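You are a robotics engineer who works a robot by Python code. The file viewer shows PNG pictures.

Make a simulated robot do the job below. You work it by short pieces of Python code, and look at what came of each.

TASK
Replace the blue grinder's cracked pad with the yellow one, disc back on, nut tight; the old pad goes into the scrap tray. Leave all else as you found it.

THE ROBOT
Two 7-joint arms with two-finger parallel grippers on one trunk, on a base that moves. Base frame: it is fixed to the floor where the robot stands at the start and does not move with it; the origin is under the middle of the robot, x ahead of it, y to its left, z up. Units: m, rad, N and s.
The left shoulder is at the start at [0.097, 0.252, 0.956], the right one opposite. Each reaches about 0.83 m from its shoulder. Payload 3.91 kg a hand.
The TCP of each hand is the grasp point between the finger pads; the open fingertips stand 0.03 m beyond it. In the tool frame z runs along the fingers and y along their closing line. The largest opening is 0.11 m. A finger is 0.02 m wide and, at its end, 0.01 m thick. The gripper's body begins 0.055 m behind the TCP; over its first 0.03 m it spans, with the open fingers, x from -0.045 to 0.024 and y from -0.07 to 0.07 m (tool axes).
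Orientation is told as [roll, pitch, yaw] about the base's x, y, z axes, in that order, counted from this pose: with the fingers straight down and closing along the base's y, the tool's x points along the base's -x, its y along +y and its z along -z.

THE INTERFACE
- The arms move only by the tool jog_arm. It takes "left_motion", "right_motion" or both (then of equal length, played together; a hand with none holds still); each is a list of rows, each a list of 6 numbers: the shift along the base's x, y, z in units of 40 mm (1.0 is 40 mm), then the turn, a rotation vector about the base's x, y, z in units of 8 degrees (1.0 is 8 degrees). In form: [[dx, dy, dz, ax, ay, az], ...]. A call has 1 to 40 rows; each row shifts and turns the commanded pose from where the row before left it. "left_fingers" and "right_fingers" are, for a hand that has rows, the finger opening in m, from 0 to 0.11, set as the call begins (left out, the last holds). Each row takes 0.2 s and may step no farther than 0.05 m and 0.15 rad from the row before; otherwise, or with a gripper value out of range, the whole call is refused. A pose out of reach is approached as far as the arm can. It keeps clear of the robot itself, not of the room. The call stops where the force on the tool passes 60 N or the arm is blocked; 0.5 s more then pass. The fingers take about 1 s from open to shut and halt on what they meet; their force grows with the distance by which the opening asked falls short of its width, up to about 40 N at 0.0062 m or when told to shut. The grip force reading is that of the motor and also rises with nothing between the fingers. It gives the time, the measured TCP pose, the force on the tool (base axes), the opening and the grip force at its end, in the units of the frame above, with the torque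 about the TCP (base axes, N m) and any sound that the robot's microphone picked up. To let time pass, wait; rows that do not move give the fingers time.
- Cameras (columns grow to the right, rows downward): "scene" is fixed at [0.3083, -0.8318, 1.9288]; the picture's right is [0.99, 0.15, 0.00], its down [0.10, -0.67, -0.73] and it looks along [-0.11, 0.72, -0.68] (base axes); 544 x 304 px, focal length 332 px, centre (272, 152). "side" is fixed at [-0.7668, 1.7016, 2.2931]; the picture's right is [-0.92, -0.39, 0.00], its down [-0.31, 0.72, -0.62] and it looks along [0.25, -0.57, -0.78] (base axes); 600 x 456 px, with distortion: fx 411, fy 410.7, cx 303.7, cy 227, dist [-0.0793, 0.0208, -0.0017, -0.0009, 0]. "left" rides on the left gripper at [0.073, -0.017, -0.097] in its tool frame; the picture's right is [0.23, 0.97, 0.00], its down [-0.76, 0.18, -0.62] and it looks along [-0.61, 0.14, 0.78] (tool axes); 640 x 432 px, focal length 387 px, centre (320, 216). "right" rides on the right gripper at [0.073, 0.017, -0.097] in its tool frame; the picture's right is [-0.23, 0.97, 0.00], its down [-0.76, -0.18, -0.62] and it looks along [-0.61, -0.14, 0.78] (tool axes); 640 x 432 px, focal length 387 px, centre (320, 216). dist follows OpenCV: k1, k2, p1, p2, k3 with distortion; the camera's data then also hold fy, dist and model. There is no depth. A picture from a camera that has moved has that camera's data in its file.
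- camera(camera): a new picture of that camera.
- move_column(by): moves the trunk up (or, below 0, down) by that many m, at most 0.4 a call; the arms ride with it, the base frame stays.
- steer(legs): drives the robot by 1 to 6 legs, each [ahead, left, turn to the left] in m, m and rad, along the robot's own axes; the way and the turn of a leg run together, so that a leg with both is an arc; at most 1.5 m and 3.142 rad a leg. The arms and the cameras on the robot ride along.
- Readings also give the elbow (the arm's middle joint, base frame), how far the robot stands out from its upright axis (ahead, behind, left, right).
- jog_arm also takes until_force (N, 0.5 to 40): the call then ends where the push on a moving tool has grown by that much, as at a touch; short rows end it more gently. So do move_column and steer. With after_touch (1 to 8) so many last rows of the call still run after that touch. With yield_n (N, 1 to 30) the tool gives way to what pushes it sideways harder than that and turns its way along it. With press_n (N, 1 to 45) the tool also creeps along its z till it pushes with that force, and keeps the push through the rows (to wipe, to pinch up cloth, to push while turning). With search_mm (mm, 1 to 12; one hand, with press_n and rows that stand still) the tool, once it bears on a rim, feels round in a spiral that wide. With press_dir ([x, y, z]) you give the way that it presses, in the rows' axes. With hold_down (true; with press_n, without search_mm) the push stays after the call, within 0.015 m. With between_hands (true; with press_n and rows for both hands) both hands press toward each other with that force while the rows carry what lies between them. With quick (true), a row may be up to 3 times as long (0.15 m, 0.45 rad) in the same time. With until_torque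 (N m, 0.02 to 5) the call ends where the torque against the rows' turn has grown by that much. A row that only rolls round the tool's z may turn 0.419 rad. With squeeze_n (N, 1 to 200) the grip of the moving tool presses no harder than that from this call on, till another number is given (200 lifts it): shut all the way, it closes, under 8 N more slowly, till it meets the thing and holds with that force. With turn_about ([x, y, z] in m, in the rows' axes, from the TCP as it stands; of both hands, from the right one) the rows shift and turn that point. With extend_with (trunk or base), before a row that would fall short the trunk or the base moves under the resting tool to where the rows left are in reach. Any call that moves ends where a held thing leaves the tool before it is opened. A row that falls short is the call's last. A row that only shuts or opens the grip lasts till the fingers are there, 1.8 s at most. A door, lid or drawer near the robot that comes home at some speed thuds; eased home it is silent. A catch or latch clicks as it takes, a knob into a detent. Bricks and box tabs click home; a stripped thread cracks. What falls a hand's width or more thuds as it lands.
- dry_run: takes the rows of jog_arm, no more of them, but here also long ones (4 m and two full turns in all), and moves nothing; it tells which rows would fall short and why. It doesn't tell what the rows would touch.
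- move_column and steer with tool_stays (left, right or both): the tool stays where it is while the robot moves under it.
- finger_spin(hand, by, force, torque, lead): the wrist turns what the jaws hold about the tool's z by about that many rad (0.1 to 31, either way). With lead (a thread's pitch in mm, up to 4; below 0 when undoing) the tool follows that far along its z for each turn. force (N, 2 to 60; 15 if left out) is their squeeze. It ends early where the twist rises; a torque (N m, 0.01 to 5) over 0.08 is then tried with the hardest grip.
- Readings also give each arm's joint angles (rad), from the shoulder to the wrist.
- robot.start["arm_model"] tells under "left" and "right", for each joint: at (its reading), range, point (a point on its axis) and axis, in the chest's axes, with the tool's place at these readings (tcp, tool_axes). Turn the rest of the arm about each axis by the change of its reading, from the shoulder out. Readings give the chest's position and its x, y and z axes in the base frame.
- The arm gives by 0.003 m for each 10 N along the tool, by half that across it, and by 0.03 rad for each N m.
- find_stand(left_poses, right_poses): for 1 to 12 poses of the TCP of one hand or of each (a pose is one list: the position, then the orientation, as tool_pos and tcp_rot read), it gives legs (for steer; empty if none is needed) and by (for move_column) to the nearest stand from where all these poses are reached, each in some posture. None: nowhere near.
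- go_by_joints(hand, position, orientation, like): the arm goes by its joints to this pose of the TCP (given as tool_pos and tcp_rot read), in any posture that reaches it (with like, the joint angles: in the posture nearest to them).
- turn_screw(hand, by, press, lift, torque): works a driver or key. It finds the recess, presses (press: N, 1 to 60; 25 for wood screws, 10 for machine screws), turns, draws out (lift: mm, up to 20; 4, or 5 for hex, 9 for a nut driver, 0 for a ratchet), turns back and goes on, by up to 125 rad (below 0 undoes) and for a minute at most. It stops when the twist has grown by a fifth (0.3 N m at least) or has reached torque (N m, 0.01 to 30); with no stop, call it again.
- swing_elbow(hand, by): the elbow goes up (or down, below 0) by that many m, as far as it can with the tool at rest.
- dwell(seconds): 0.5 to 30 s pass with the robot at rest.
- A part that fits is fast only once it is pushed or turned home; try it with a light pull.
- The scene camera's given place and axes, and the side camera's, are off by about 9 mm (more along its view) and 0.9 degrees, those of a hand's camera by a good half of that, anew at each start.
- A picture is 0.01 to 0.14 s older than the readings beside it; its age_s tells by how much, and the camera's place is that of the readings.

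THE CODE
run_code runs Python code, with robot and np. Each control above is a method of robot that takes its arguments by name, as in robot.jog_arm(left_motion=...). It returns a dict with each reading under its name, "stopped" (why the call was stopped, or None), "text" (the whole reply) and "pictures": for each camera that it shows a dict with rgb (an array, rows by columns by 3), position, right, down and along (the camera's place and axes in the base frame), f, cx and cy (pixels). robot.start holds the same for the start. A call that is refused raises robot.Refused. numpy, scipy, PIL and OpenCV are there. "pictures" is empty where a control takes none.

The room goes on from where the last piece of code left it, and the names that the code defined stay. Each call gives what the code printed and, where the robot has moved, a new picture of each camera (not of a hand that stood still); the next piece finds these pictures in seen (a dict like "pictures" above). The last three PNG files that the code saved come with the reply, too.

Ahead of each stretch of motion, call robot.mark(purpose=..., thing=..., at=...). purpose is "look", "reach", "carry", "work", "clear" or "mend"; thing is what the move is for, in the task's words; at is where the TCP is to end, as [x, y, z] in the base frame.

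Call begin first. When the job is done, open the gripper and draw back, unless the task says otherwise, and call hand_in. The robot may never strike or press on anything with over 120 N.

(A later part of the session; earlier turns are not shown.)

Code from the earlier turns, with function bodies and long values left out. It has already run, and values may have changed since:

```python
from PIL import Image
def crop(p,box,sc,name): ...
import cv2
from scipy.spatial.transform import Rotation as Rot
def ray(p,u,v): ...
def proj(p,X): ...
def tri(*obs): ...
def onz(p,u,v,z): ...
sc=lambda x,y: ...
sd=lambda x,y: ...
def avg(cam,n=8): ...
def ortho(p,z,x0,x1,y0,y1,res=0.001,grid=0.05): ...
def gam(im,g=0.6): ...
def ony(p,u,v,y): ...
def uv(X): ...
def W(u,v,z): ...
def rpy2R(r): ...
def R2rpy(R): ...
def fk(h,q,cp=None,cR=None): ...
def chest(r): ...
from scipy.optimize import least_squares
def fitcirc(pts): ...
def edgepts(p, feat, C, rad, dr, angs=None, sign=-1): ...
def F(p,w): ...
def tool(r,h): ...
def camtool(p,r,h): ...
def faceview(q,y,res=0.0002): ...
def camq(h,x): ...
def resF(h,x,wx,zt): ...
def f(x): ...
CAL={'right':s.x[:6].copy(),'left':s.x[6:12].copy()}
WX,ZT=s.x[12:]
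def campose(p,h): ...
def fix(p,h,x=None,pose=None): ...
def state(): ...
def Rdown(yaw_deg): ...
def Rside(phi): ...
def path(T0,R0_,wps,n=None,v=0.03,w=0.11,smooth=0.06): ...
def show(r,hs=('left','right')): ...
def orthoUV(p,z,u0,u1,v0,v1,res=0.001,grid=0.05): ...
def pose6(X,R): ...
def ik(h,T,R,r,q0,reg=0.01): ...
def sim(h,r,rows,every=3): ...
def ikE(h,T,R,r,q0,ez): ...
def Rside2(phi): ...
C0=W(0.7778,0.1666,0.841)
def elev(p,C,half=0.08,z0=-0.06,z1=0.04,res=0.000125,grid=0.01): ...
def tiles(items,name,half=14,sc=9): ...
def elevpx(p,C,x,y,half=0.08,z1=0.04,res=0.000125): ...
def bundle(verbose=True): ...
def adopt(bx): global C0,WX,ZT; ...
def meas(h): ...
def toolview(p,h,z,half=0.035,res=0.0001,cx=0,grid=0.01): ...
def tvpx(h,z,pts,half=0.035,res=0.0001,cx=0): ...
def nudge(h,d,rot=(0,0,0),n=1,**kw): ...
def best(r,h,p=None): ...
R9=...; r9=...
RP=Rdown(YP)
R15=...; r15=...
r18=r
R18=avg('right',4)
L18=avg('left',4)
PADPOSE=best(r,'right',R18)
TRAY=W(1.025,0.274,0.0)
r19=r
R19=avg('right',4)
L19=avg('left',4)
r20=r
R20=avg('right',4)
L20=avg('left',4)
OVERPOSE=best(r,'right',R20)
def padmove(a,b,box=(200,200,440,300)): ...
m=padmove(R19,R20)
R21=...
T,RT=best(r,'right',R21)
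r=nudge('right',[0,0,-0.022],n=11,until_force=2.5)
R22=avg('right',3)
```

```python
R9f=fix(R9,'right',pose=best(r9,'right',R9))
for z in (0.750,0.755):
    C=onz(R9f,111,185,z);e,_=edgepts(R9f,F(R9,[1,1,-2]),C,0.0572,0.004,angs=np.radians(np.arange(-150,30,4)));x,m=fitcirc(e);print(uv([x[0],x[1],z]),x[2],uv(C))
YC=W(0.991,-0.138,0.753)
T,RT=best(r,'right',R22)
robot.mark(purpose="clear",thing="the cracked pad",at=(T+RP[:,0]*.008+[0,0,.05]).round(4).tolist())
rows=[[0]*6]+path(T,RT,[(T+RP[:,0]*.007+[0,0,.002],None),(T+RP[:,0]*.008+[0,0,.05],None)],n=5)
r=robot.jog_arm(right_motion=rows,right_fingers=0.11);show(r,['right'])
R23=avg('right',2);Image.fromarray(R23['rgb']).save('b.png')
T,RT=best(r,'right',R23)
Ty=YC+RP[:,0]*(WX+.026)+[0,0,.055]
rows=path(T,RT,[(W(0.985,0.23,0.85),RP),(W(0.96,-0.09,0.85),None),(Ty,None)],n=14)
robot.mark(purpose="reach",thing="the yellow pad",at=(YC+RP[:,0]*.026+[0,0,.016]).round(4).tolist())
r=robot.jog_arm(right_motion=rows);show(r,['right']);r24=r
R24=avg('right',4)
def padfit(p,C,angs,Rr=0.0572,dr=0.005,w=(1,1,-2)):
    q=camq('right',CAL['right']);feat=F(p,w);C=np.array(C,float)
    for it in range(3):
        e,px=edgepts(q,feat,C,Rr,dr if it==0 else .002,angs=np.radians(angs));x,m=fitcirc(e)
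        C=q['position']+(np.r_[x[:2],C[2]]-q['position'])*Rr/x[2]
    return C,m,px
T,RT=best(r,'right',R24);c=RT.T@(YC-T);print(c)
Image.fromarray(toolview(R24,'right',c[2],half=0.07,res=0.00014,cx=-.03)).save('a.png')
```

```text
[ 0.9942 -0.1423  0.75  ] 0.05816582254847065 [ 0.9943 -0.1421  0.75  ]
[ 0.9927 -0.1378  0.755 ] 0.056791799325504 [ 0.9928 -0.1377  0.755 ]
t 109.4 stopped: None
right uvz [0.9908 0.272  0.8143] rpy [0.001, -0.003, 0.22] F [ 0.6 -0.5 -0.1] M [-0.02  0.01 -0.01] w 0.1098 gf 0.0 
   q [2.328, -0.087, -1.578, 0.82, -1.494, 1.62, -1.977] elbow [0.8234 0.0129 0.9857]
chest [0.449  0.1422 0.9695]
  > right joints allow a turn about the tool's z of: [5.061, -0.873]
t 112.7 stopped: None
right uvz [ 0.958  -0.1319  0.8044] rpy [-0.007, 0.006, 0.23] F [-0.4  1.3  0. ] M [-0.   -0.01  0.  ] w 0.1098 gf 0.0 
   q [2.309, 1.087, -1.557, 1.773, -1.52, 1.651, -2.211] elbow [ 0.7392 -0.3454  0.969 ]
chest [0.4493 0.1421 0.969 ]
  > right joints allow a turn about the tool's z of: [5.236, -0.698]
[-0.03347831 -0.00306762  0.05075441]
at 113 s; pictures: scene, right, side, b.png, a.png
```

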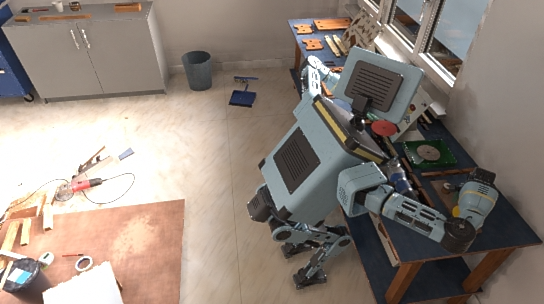

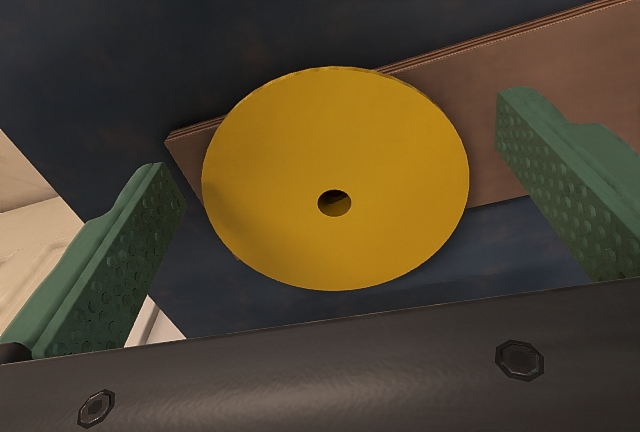

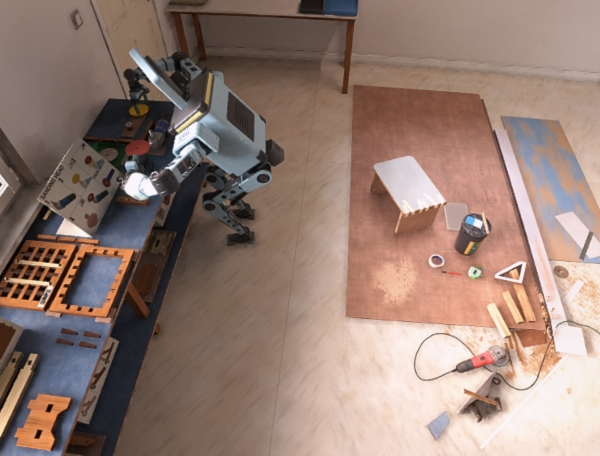

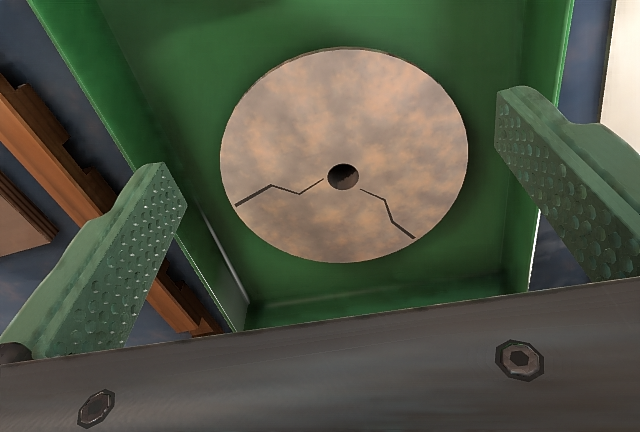

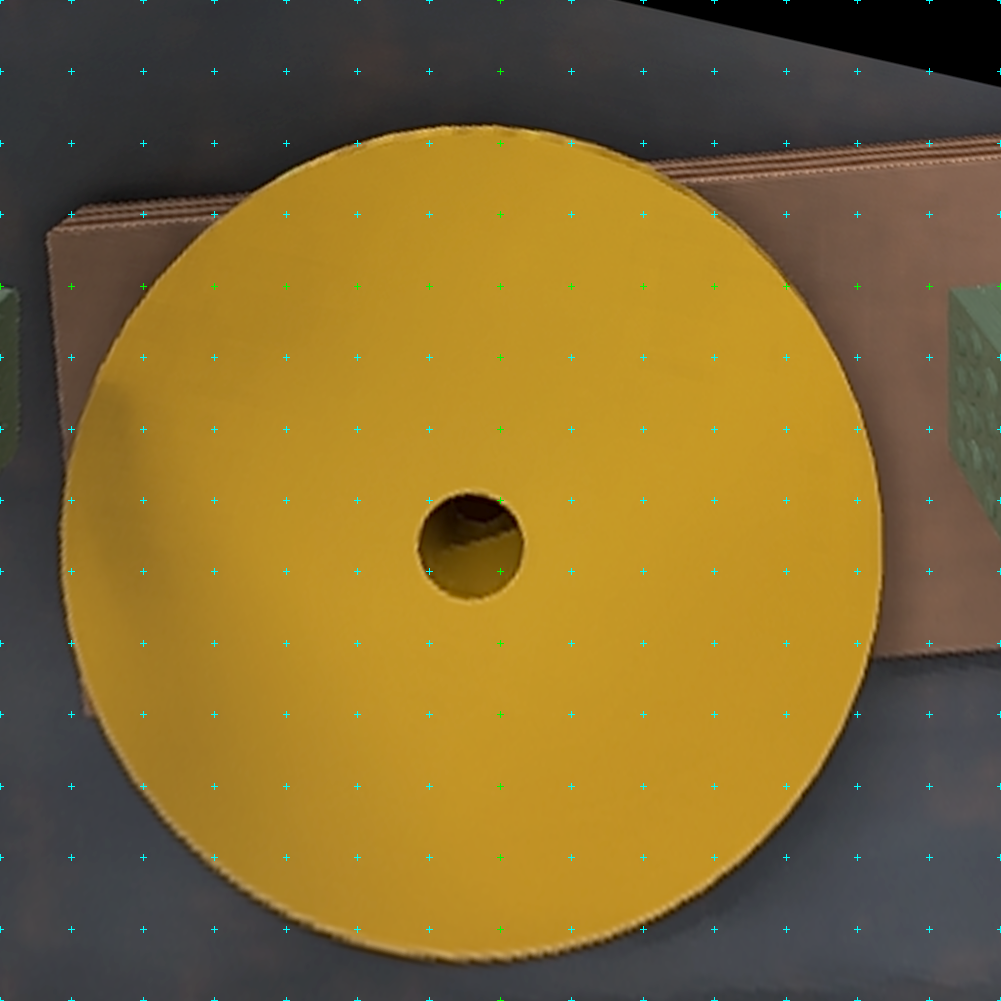

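```python
YC=T+RT@np.array([-0.0361,-0.0039,0.0503]);print(uv(YC))
TG=YC+RP[:,0]*0.0335+[0,0,.016]
r=robot.jog_arm(right_motion=path(T,RT,[(TG+RP[:,0]*.002+[0,0,.018],RP),(TG,None)],n=4));show(r,['right']);r25=r
R25=avg('right',4)
def holefit(p,z,c0):
    q=camq('right',CAL['right']);C=np.r_[c0,z]
    for dr in (.004,.0015):
        e,_=edgepts(q,F(p,[1,1,0]),C,.0072,dr,sign=1);x,m=fitcirc(e);C=np.r_[x[:2],z]
    return x.round(5),m
print(holefit(R25,.016,[-.0335,0]),holefit(R20,.016,[-.027,0]))
Image.fromarray(toolview(R25,'right',0.016,half=0.07,res=0.00014,cx=-.02)).save('a.png')
```

```text
[ 0.9936 -0.139   0.7534]
t 113.8 stopped: None
right uvz [ 0.9569 -0.1379  0.7725] rpy [0.002, -0.003, 0.223] F [ 0.3 -0.2  0.2] M [ 0.   -0.02  0.04] w 0.1098 gf 0.0 
   q [2.246, 1.108, -1.571, 1.787, -1.566, 1.576, -2.21] elbow [ 0.7338 -0.3524  0.9588]
chest [0.4493 0.1421 0.969 ]
  > right joints allow a turn about the tool's z of: [5.061, -0.698]
(array([-0.03314,  0.00068,  0.0072 ]), np.float64(4.2739013845417406e-05)) (array([-0.02673,  0.00013,  0.00735]), np.float64(4.4369744151658095e-05))
at 114 s; pictures: scene, right, side, a.png
```

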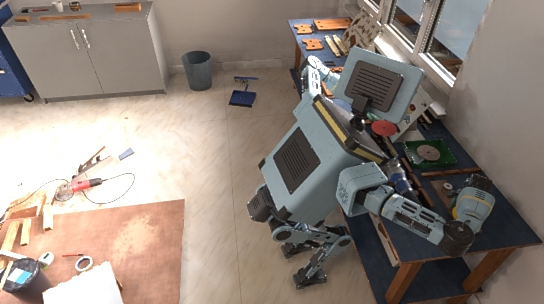

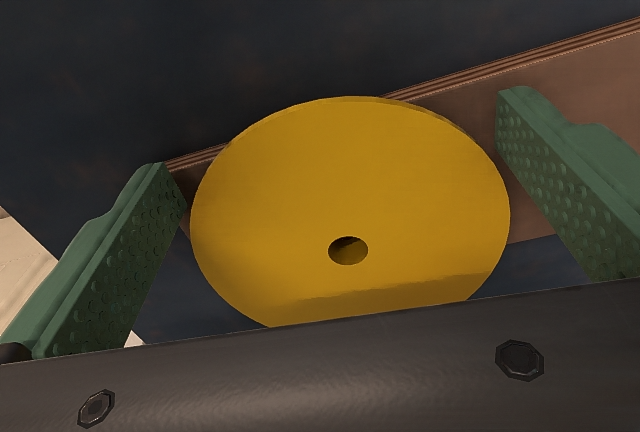

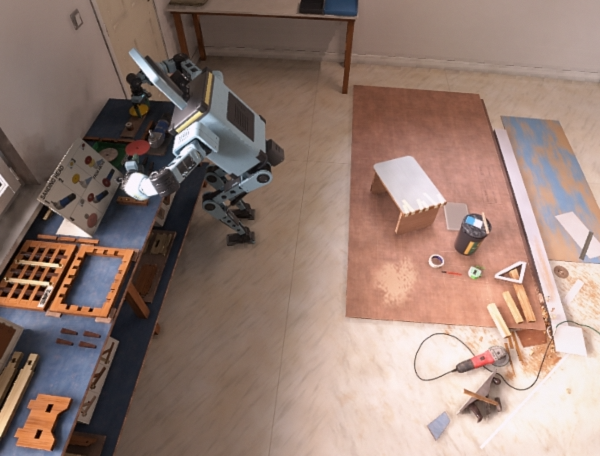

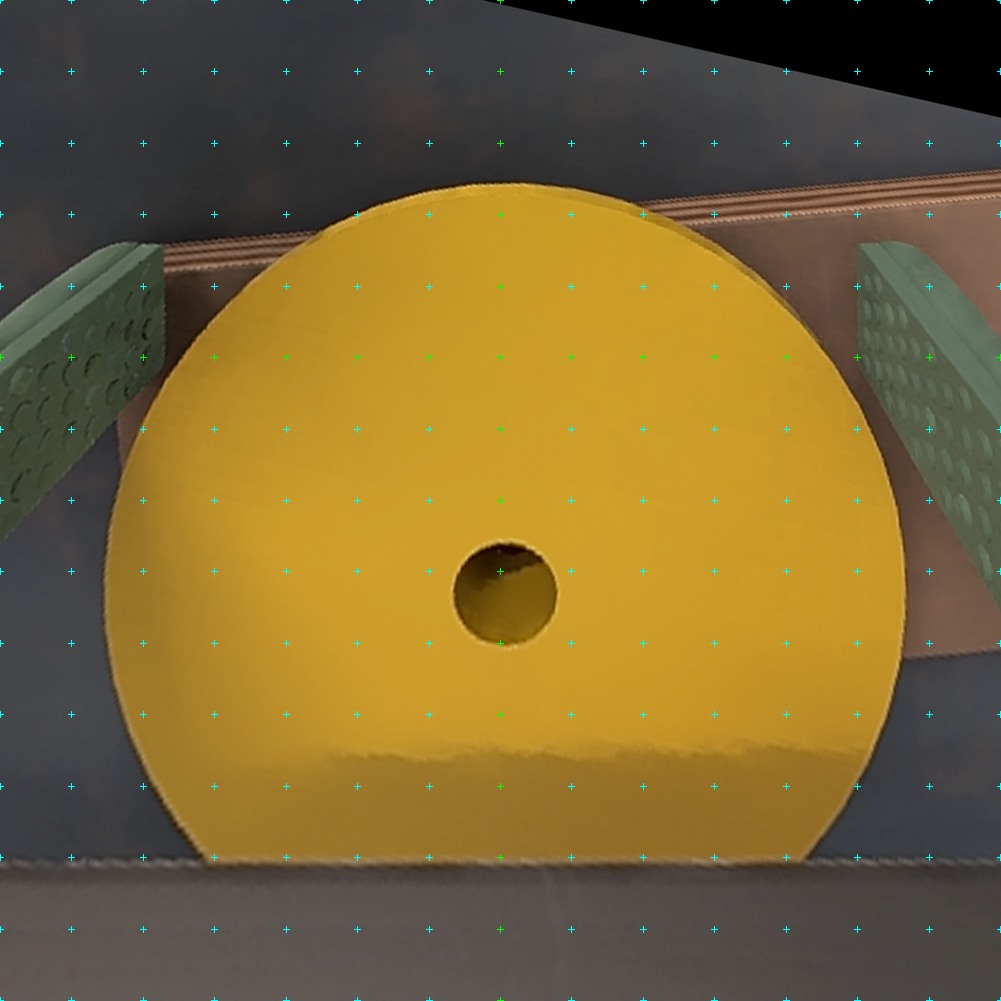

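```python
r=nudge('right',RP@np.array([-0.0083,0.0004,0.0017]),n=3,until_force=2.5);show(r,['right'])
R26=avg('right',3);h26=holefit(R26,.016,[-.027,0]);print(h26)
if abs(h26[0][0]+.0267)<.0015:
    r=robot.jog_arm(right_motion=[[0]*6]*2,right_fingers=0.0,squeeze_n=25);show(r,['right'])
    R27=avg('right',3);print(holefit(R27,.016,[-.027,0]))
    if r['right_grip_width']>.103:
        robot.mark(purpose="carry",thing="the yellow pad",at=PADPOSE[0].round(4).tolist())
        r=nudge('right',[0,0,.02],n=4,until_force=8);show(r,['right']);r28=r
        R28=avg('right',4);print(holefit(R28,.016,[-.027,0]))
        Image.fromarray(np.hstack([toolview(q,'right',0.016,half=0.07,res=0.0002,cx=-.02) for q in (R20,R28)])).save('a.png')
```

```text
t 114.8 stopped: None
right uvz [ 0.967  -0.1378  0.77  ] rpy [0.002, -0.003, 0.223] F [-0.1 -0.3  0.7] M [-0.   -0.01 -0.04] w 0.1098 gf 0.0 
   q [2.241, 1.091, -1.569, 1.747, -1.569, 1.574, -2.231] elbow [ 0.7346 -0.3451  0.9603]
chest [0.4493 0.1421 0.969 ]
  > right joints allow a turn about the tool's z of: [5.236, -0.698]
(array([-0.02654,  0.0004 ,  0.00736]), np.float64(4.007219681157002e-05))
t 115.6 stopped: None
right uvz [ 0.967  -0.1378  0.7702] rpy [0.001, -0.003, 0.223] F [-0.5 -0.2 -0.4] M [-0.01  0.01  0.  ] w 0.1057 gf 23.4 
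   q [2.241, 1.091, -1.569, 1.749, -1.569, 1.574, -2.231] elbow [ 0.7346 -0.3451  0.9603]
chest [0.4493 0.1421 0.969 ]
  > left_mean force: [-0.05, -0.09, -0.41]
  > right_mean force: [-0.06, 0.35, 0.29]
  > right joints allow a turn about the tool's z of: [5.236, -0.698]
(array([-2.643e-02,  5.000e-05,  7.340e-03]), np.float64(3.675062884815833e-05))
t 116.8 stopped: None
right uvz [ 0.9657 -0.1372  0.7908] rpy [0.002, -0.003, 0.223] F [ 0.3  0.1 -0.3] M [-0.01  0.02 -0.01] w 0.1057 gf 22.7 
   q [2.269, 1.089, -1.546, 1.747, -1.548, 1.618, -2.231] elbow [ 0.739  -0.3475  0.9643]
chest [0.4493 0.1421 0.969 ]
  > right joints allow a turn about the tool's z of: [5.236, -0.698]
(array([-2.643e-02,  5.000e-05,  7.340e-03]), np.float64(4.278677117733592e-05))
at 117 s; pictures: scene, right, side, a.png
```

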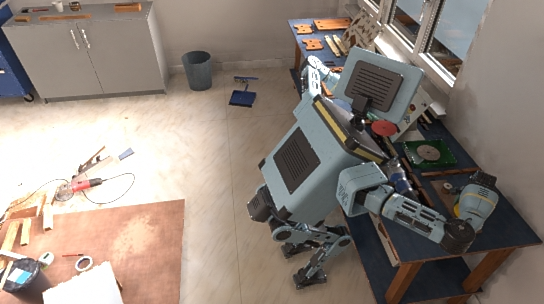

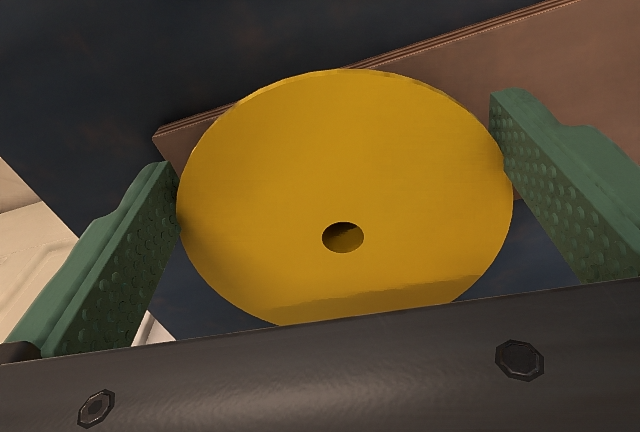

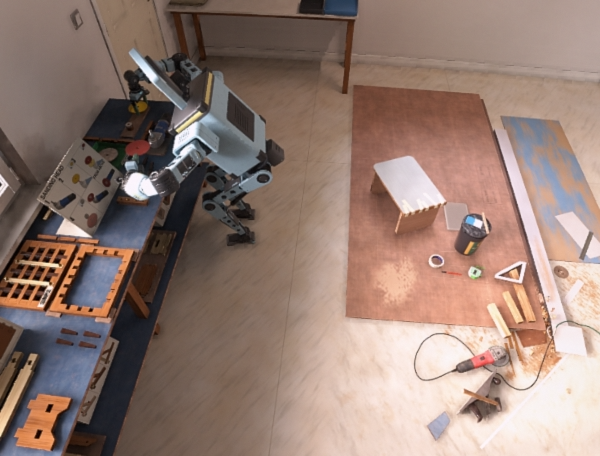

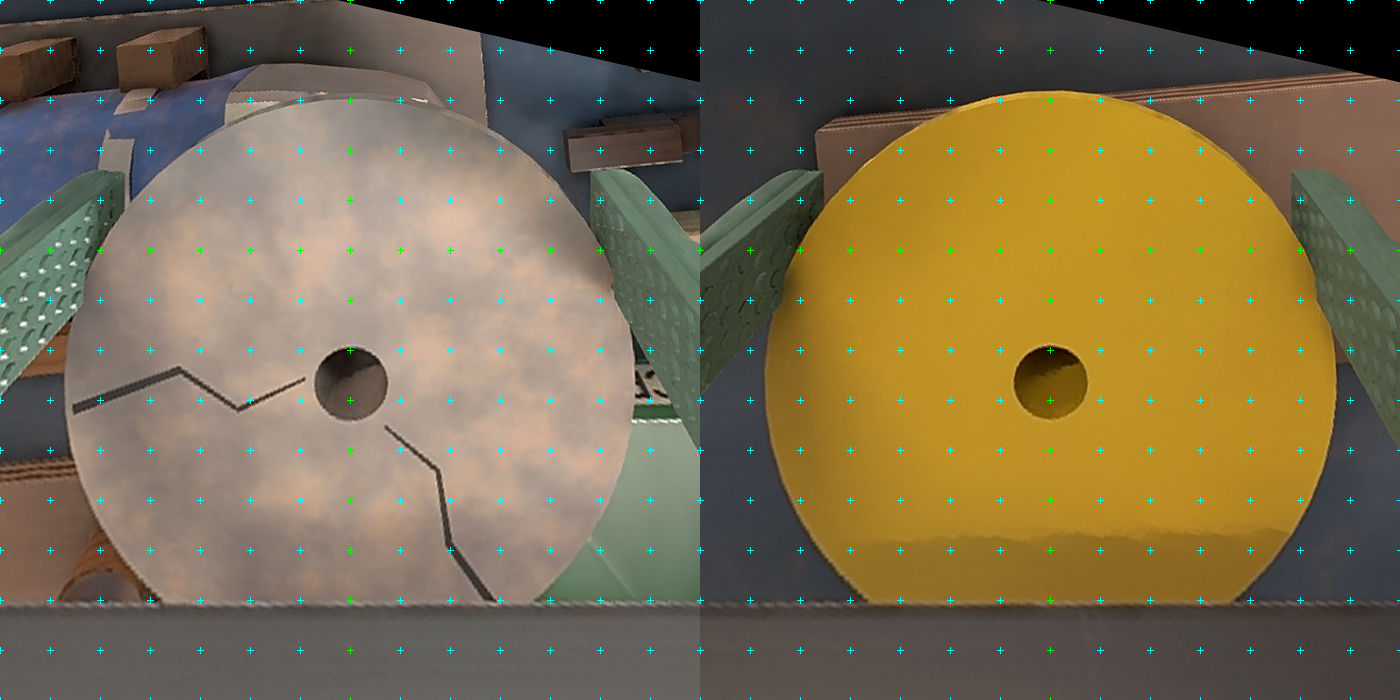

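```python
T,RT=best(r,'right',R28)
To=np.r_[C0[:2],0.903]+RP[:,0]*0.0266
print(uv(To),uv(OVERPOSE[0]),uv(PADPOSE[0]))
rows=path(T,RT,[(W(0.945,-0.11,0.875),RP),(W(0.80,0.09,0.92),None),(To+[0,0,.012],None),(To,None)],n=17,smooth=.04)
d=robot.dry_run(right_motion=rows)['text'];print(d)
if d.startswith('every'):
    r=robot.jog_arm(right_motion=rows);show(r,['right']);r29=r
    R29=avg('right',4);L29=avg('left',6)
    Image.fromarray(np.vstack([elev(fix(q,'left'),C0,half=0.06,res=0.0001,z0=0.0,z1=.05) for q in (L20,L29)])).save('b.png')
    Image.fromarray(np.vstack([R20['rgb'],R29['rgb']])).save('a.png')
    print(uv(best(r,'right',R29)[0]),holefit(R29,.016,[-.027,0]))
```

```text
[0.7509 0.1689 0.903 ] [0.7503 0.1669 0.9025] [0.7513 0.1671 0.8522]
every row is in reach
t 120.7 stopped: None
right uvz [0.7489 0.167  0.904 ] rpy [0.001, 0.005, 0.22] F [-0.4  1.1 -0.4] M [-0.01 -0.01  0.01] w 0.1057 gf 23.2 
   q [2.564, 0.346, -1.449, 2.042, -1.185, 1.628, -1.161] elbow [ 0.8259 -0.1303  1.0638]
chest [0.4494 0.142  0.9688]
  > right joints allow a turn about the tool's z of: [4.363, -1.92]
[0.7496 0.1672 0.9039] (array([-2.645e-02,  6.000e-05,  7.330e-03]), np.float64(3.747600675488207e-05))
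at 121 s; pictures: scene, right, side, b.png, a.png
```

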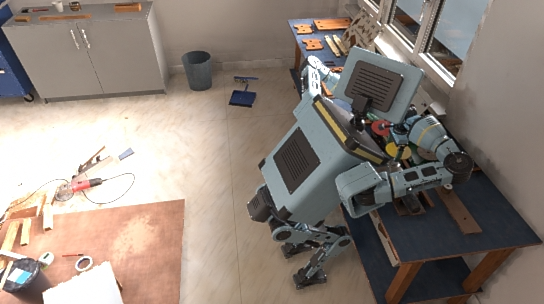

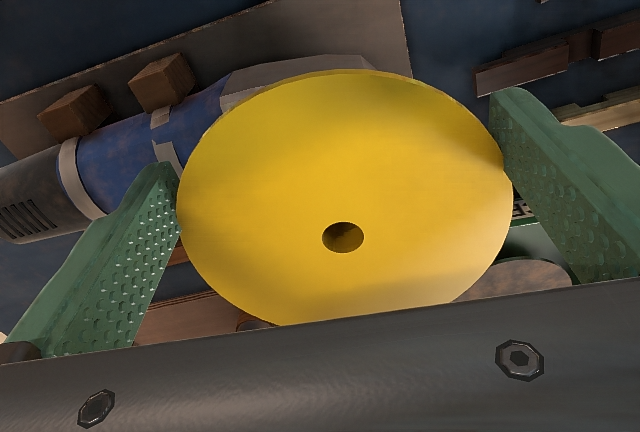

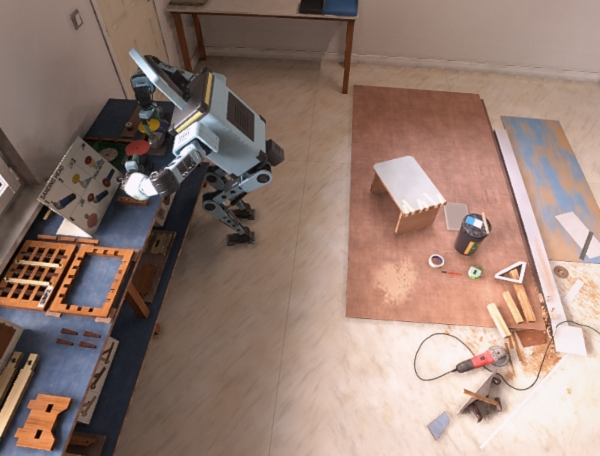

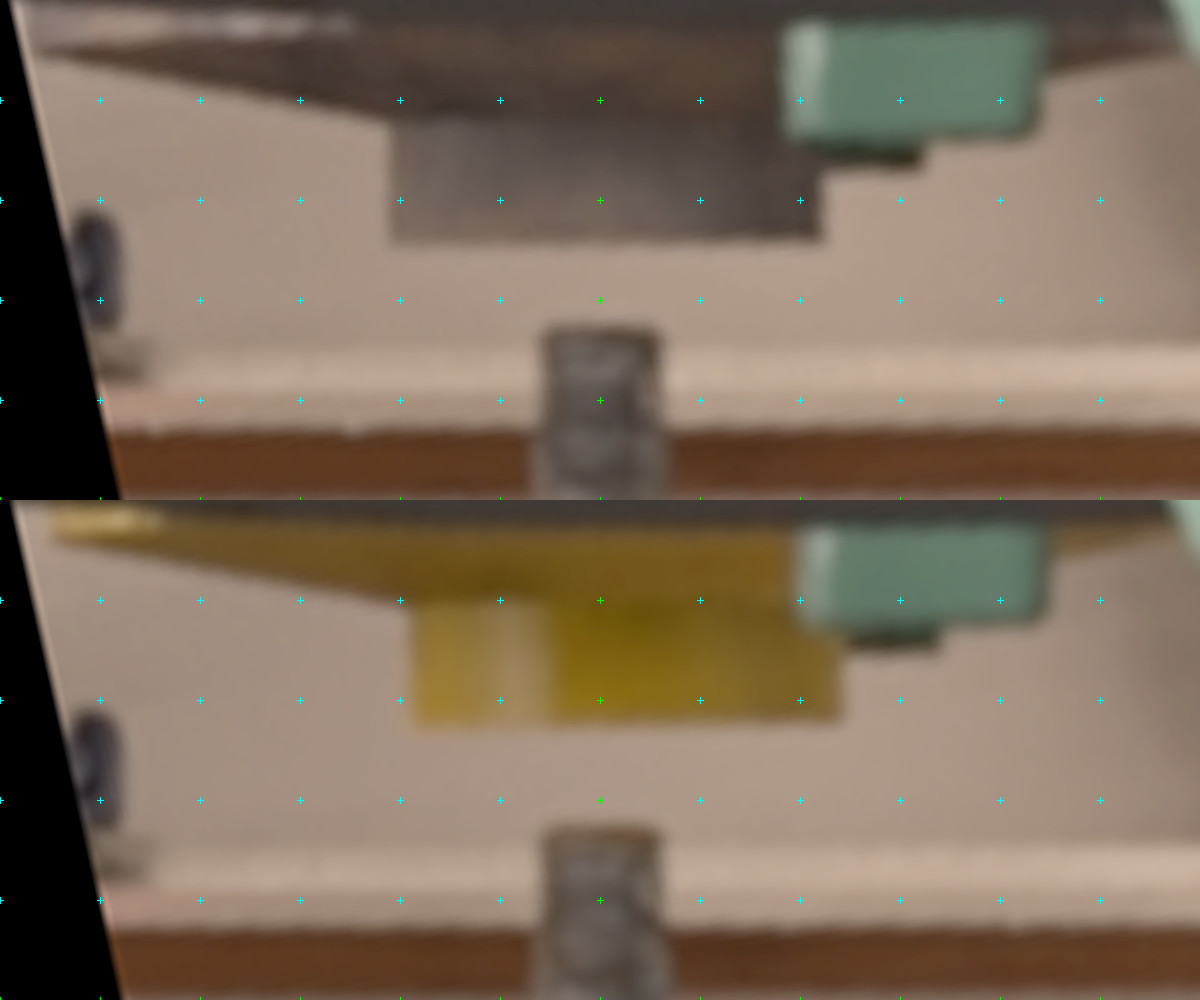

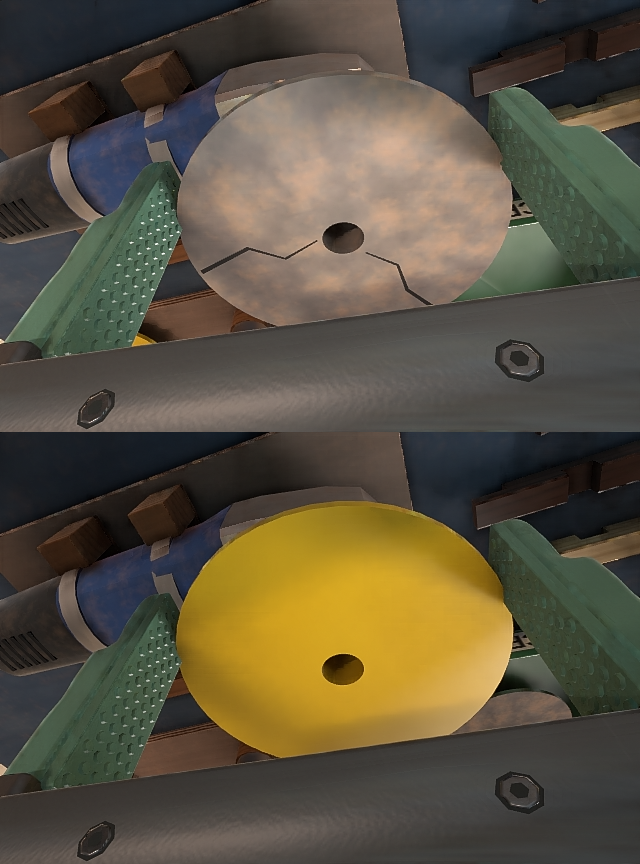

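```python
def gray(p):
    g=cv2.cvtColor(p['rgb'],cv2.COLOR_RGB2GRAY).astype(np.float32);g=np.log(g+8);g=g-cv2.GaussianBlur(g,(0,0),4)
    return np.clip(128+g*220,0,255).astype(np.uint8)
fg=np.zeros((432,640),np.uint8)
cv2.fillPoly(fg,[np.array(a,np.int32) for a in ([(0,330),(90,215),(140,160),(170,158),(185,240),(125,350),(0,370)],[(488,88),(525,85),(570,120),(610,122),(640,145),(640,290),(580,285),(495,165)])],255)
cv2.fillPoly(fg,[np.array([(0,360),(640,273),(640,432),(0,432)],np.int32)],255);cv2.ellipse(fg,(345,205),(171,139),-3,0,360,255,-1)
bgm=255-cv2.dilate(fg,np.ones((21,21),np.uint8));bgm[:9]=0;bgm[:,:9]=0;bgm[:,-9:]=0
def relpose(seq,tipobs):
    poses=[best(rr,'right',p) for rr,p in seq];cams=[fix(p,'right',pose=ps) for (rr,p),ps in zip(seq,poses)];G=[gray(p) for rr,p in seq]
    k0=2;pts=cv2.goodFeaturesToTrack(G[k0],150,0.02,7,mask=bgm,blockSize=7)[:,0]
    obs={i:{k0:pts[i]+.5} for i in range(len(pts))}
    for k in range(len(seq)):
        if k==k0: continue
        cs=np.float32([[0,0],[640,0],[640,250],[0,250]]);H=cv2.getPerspectiveTransform(cs-.5,np.float32([proj(cams[k],onz(cams[k0],*c,0.76))[0] for c in cs])-.5)
        wv=cv2.warpPerspective(G[k],H,(640,432),flags=cv2.INTER_CUBIC|cv2.WARP_INVERSE_MAP)
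        n,st,er=cv2.calcOpticalFlowPyrLK(G[k0],wv,pts,None,winSize=(15,15),maxLevel=2);b,_,_=cv2.calcOpticalFlowPyrLK(wv,G[k0],n,None,winSize=(15,15),maxLevel=2)
        m=cv2.perspectiveTransform(n[None],H)[0]
        for i in range(len(pts)):
            if st[i] and np.linalg.norm(b[i]-pts[i])<.3 and 0<m[i,0]<639 and 0<m[i,1]<431 and bgm[int(m[i,1]),int(m[i,0])]:
                a_=cv2.getRectSubPix(G[k0],(15,15),tuple(map(float,pts[i])));b_=cv2.getRectSubPix(wv,(15,15),tuple(map(float,n[i])))
                if np.corrcoef(a_.ravel(),b_.ravel())[0,1]>.85: obs[i][k]=m[i]+.5
    ids=[i for i in obs if len(obs[i])>=3];X0=np.array([onz(cams[k0],*obs[i][k0],.75) for i in ids]);N=len(seq)
    def f(x):
        d=x[:6*N].reshape(N,6);X=x[6*N+3:].reshape(-1,3);o=[(d/np.r_[[.0006]*3,[.0012]*3]).ravel(),(X[:,2]-.75)/.05,[(x[6*N+2]-.8567)/.001]]
        for k in range(N):
            c=fix(seq[k][1],'right',pose=(poses[k][0]+d[k,:3],Rot.from_rotvec(d[k,3:]).as_matrix()@poses[k][1]))
            j=[n for n,i in enumerate(ids) if k in obs[i]];o.append((proj(c,X[j])-np.array([obs[ids[n]][k] for n in j])).ravel()/.3)
            if k in tipobs: o.append((proj(c,x[6*N:6*N+3])[0]-tipobs[k])/.3)
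        return np.concatenate(o)
    s=least_squares(f,np.r_[np.zeros(6*N),C0[:2],.8567,X0.ravel()],loss='soft_l1',x_scale=.001,max_nfev=25);d=s.x[:6*N].reshape(N,6)
    print(len(ids),[sum(k in obs[i] for i in ids) for k in range(N)],np.median(np.abs(s.fun)).round(2),(d*1000).round(1))
    return [(poses[k][0]+d[k,:3],Rot.from_rotvec(d[k,3:]).as_matrix()@poses[k][1]) for k in range(N)],s.x[6*N:6*N+3]
tv=lambda x,y:tvpx('right',.016,(x,y),half=.07,res=.0002,cx=-.02)[0]
TIP={0:tv(340,493.5),1:tv(355,377)}
ps,tip=relpose([(r18,R18),(r19,R19),(r20,R20),(r29,R29)],TIP);print(uv(tip))
for T,RT in ps: print(uv(T+RT@[-.0268,.0001,.041]-tip))
```

```text
31 [17, 29, 31, 31] 0.91 [[ 0.3 -0.6 -1.   3.7  1.  -1.2]
 [-0.1 -2.1 -0.6  9.7  7.   6.4]
 [-0.6  1.5  1.7 -4.  -2.1 -0.7]
 [-0.3  0.1  0.5 -7.4 -2.3 -1.1]]
[0.778  0.1654 0.8554]
[ 0.0001 -0.0001 -0.0452]
[ 0.0003 -0.0005 -0.0238]
[-0.0012  0.0016  0.0077]
[-0.0022 -0.0002  0.0079]
at 121 s; pictures: none, as the robot has not moved
```

```python
seq=[(r15,R15),(r18,R18),(r19,R19),(r20,R20),(r29,R29)]
cams=[fix(p,'right',pose=best(rr,'right',p)) for rr,p in seq]
X,e=tri((cams[1],127,143),(cams[2],139,124),(cams[3],158,103),(cams[4],165,104));print(uv(X),e)
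Image.fromarray(np.vstack([gam(orthoUV(c,X[2],0.70,0.75,-0.04,0.22,0.0002,0.01),.5) for c in cams])).save('a.png')
Image.fromarray(np.vstack([gam(orthoUV(c,0.7305,0.73,0.78,0.14,0.40,0.0002,0.01),.5) for c in cams])).save('b.png')
```

```text
[0.7457 0.0698 0.7711] [0.0009, 0.0009, 0.0014, 0.0009]
at 121 s; pictures: a.png, b.png
```

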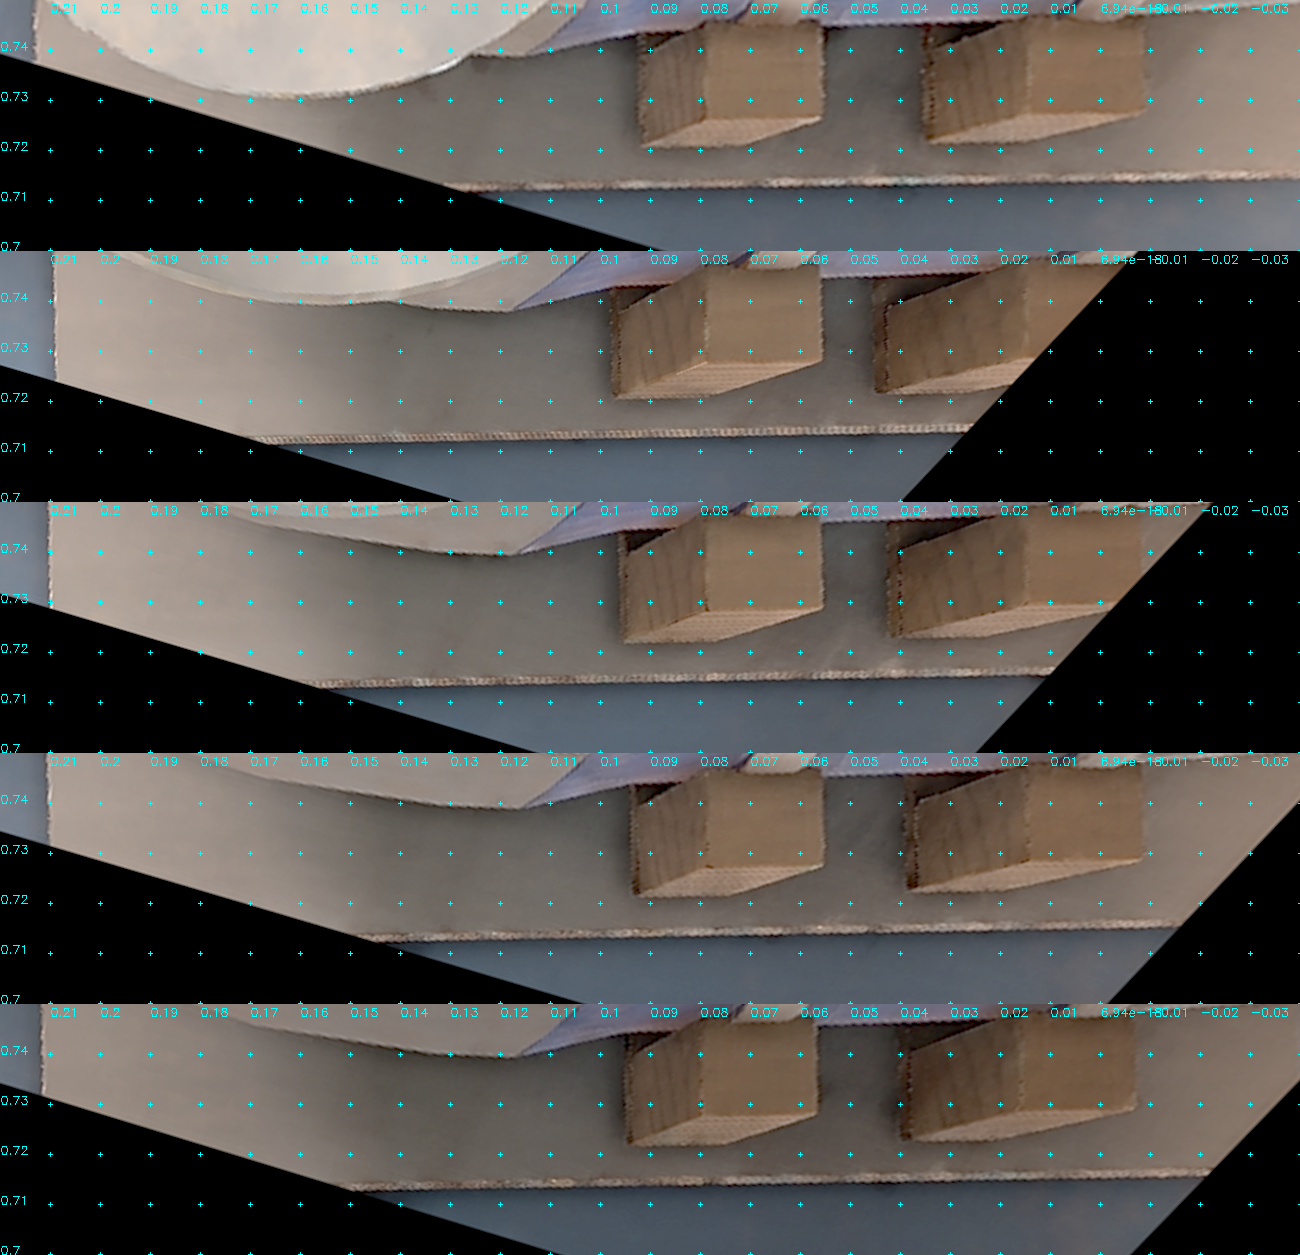

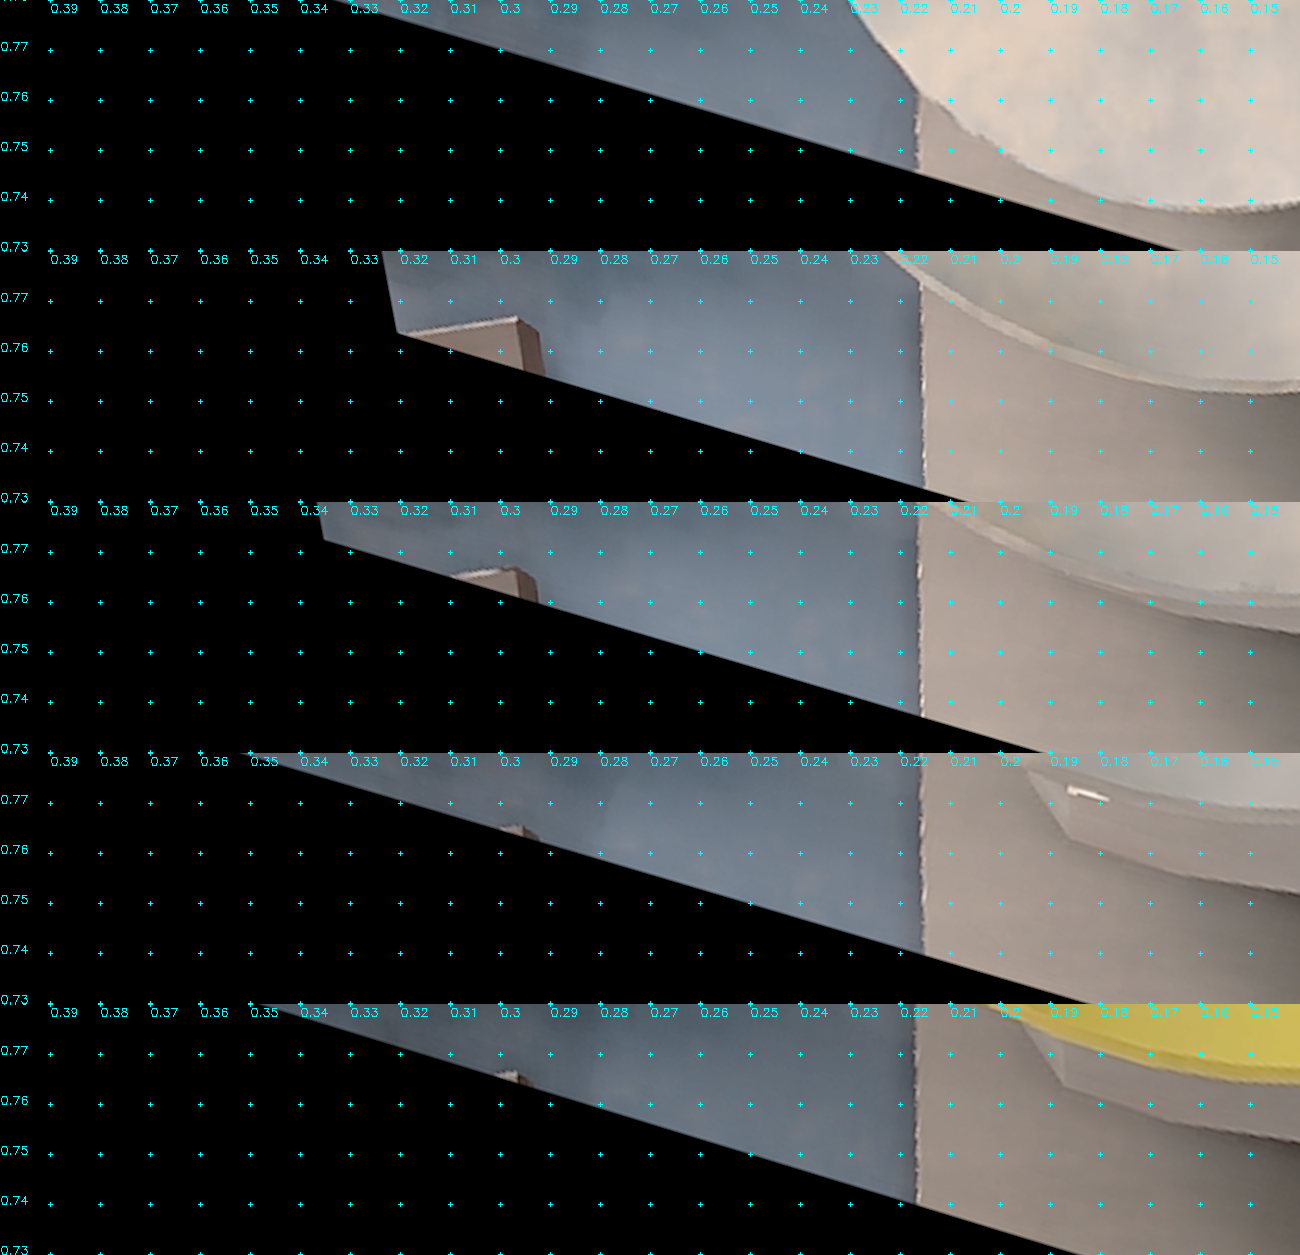

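```python
r=nudge('right',W(0.0023,0.0023,-0.0075),rot=(0,-0.003,0),n=2);show(r,['right']);r30=r
R30=avg('right',4);L30=avg('left',6)
T,RT=best(r,'right',R30);print(uv(T+RT@[-.0266,.0001,.041]))
Image.fromarray(elev(fix(L30,'left'),C0,half=0.06,res=0.0001,z0=0.0,z1=.05)).save('b.png')
Image.fromarray(np.vstack([gam(orthoUV(c,0.7711,0.70,0.75,-0.04,0.22,0.0002,0.01),.5) for c in (cams[2],fix(R30,'right',pose=(T,RT)))])).save('a.png')
```

```text
t 121.5 stopped: None
right uvz [0.753  0.1697 0.8954] rpy [-0.002, -0.005, 0.221] F [-0.5  0.  -0.6] M [-0.    0.03  0.03] w 0.1057 gf 23.8 
   q [2.55, 0.34, -1.464, 2.042, -1.213, 1.62, -1.161] elbow [ 0.8252 -0.1284  1.0612]
chest [0.4494 0.1422 0.9688]
  > right joints allow a turn about the tool's z of: [4.363, -1.92]
[0.7794 0.1674 0.8541]
at 122 s; pictures: scene, right, side, b.png, a.png
```

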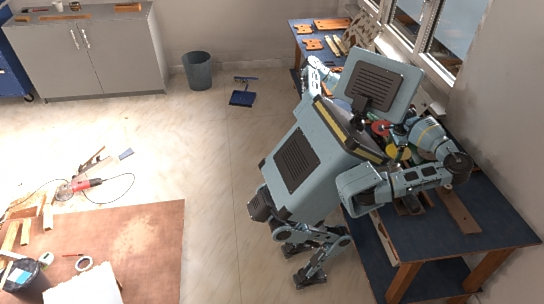

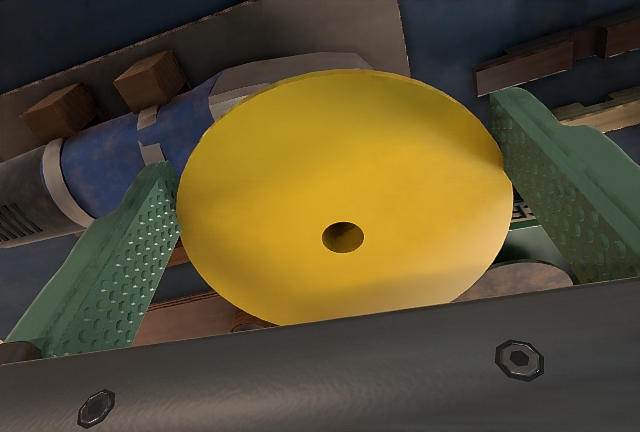

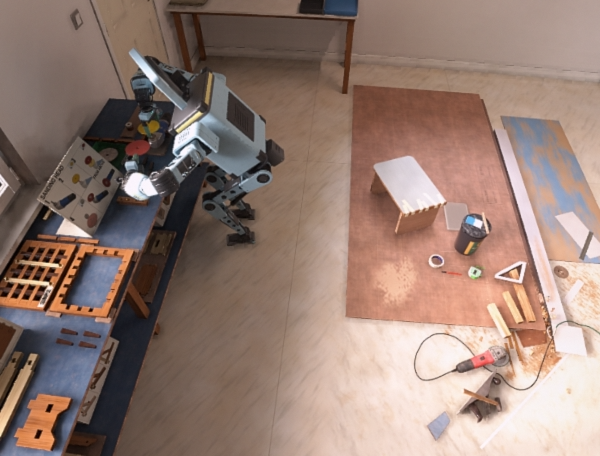

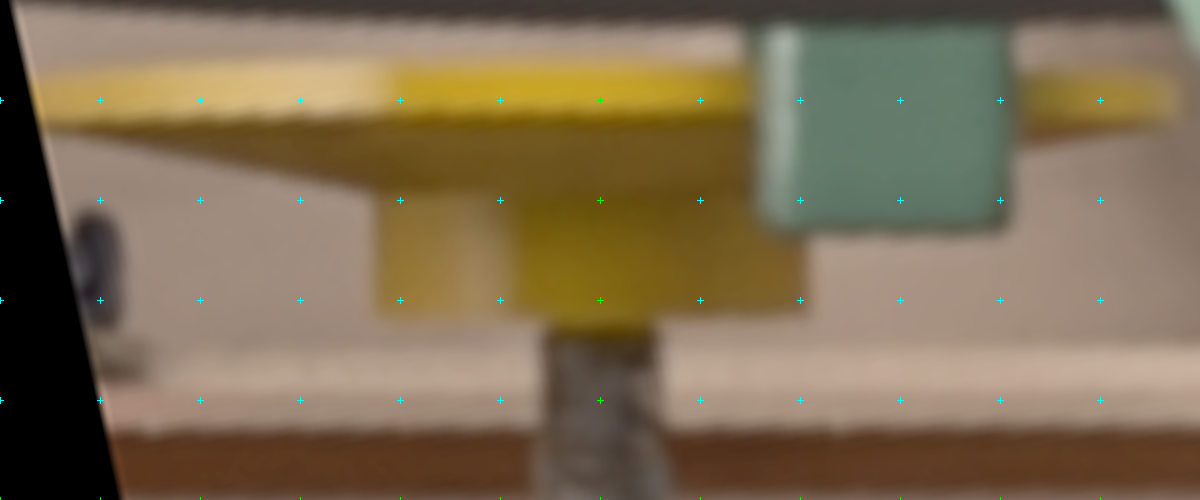

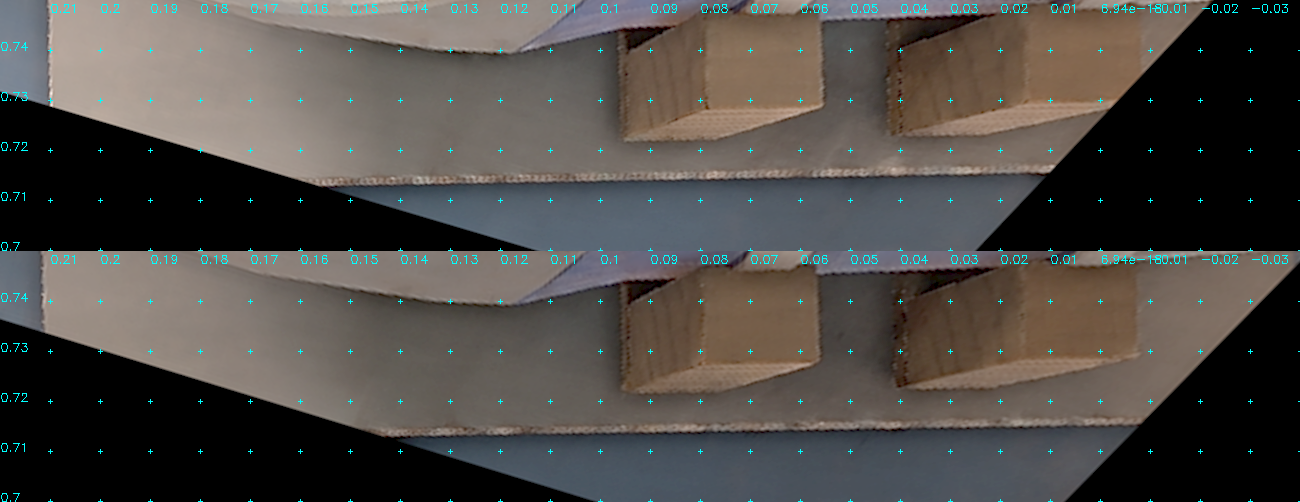

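```python
rows=[np.r_[W(-.0007,0,-.001)/.04,0,0,0].tolist()]+[[0,0,-.002/.04,0,0,0]]*3+[[0,0,-.0045/.04,0,0,0]]*7+[[0,0,-.0015/.04,0,0,0]]*6
r=robot.jog_arm(right_motion=rows,until_force=3);show(r,['right']);r31=r
R31=avg('right',4);L31=avg('left',6)
Image.fromarray(np.vstack([elev(fix(q,'left'),C0,half=0.07,res=0.00012,z0=-0.035,z1=.025) for q in (L18,L31)])).save('b.png')
```

```text
t 123.5 stopped: stopped in row 7 (right hand): the force on the tool changed by as much as was asked; the commanded pose now lies on the row's line, as far along as the tool got
right uvz [0.7525 0.1702 0.8825] rpy [-0.005, 0.002, 0.218] F [-1.1 -2.9  0.3] M [-0.07  0.07 -0.08] w 0.1057 gf 23.5 
   q [2.546, 0.337, -1.497, 2.053, -1.227, 1.593, -1.157] elbow [ 0.8286 -0.132   1.057 ]
chest [0.4495 0.1423 0.9681]
  > right joints allow a turn about the tool's z of: [4.363, -1.92]
  > stopped in row 7 (right hand): the force on the tool changed by as much as was asked; the commanded pose now lies on the row's line, as far along as the tool got
at 123 s; pictures: scene, right, side, b.png
```

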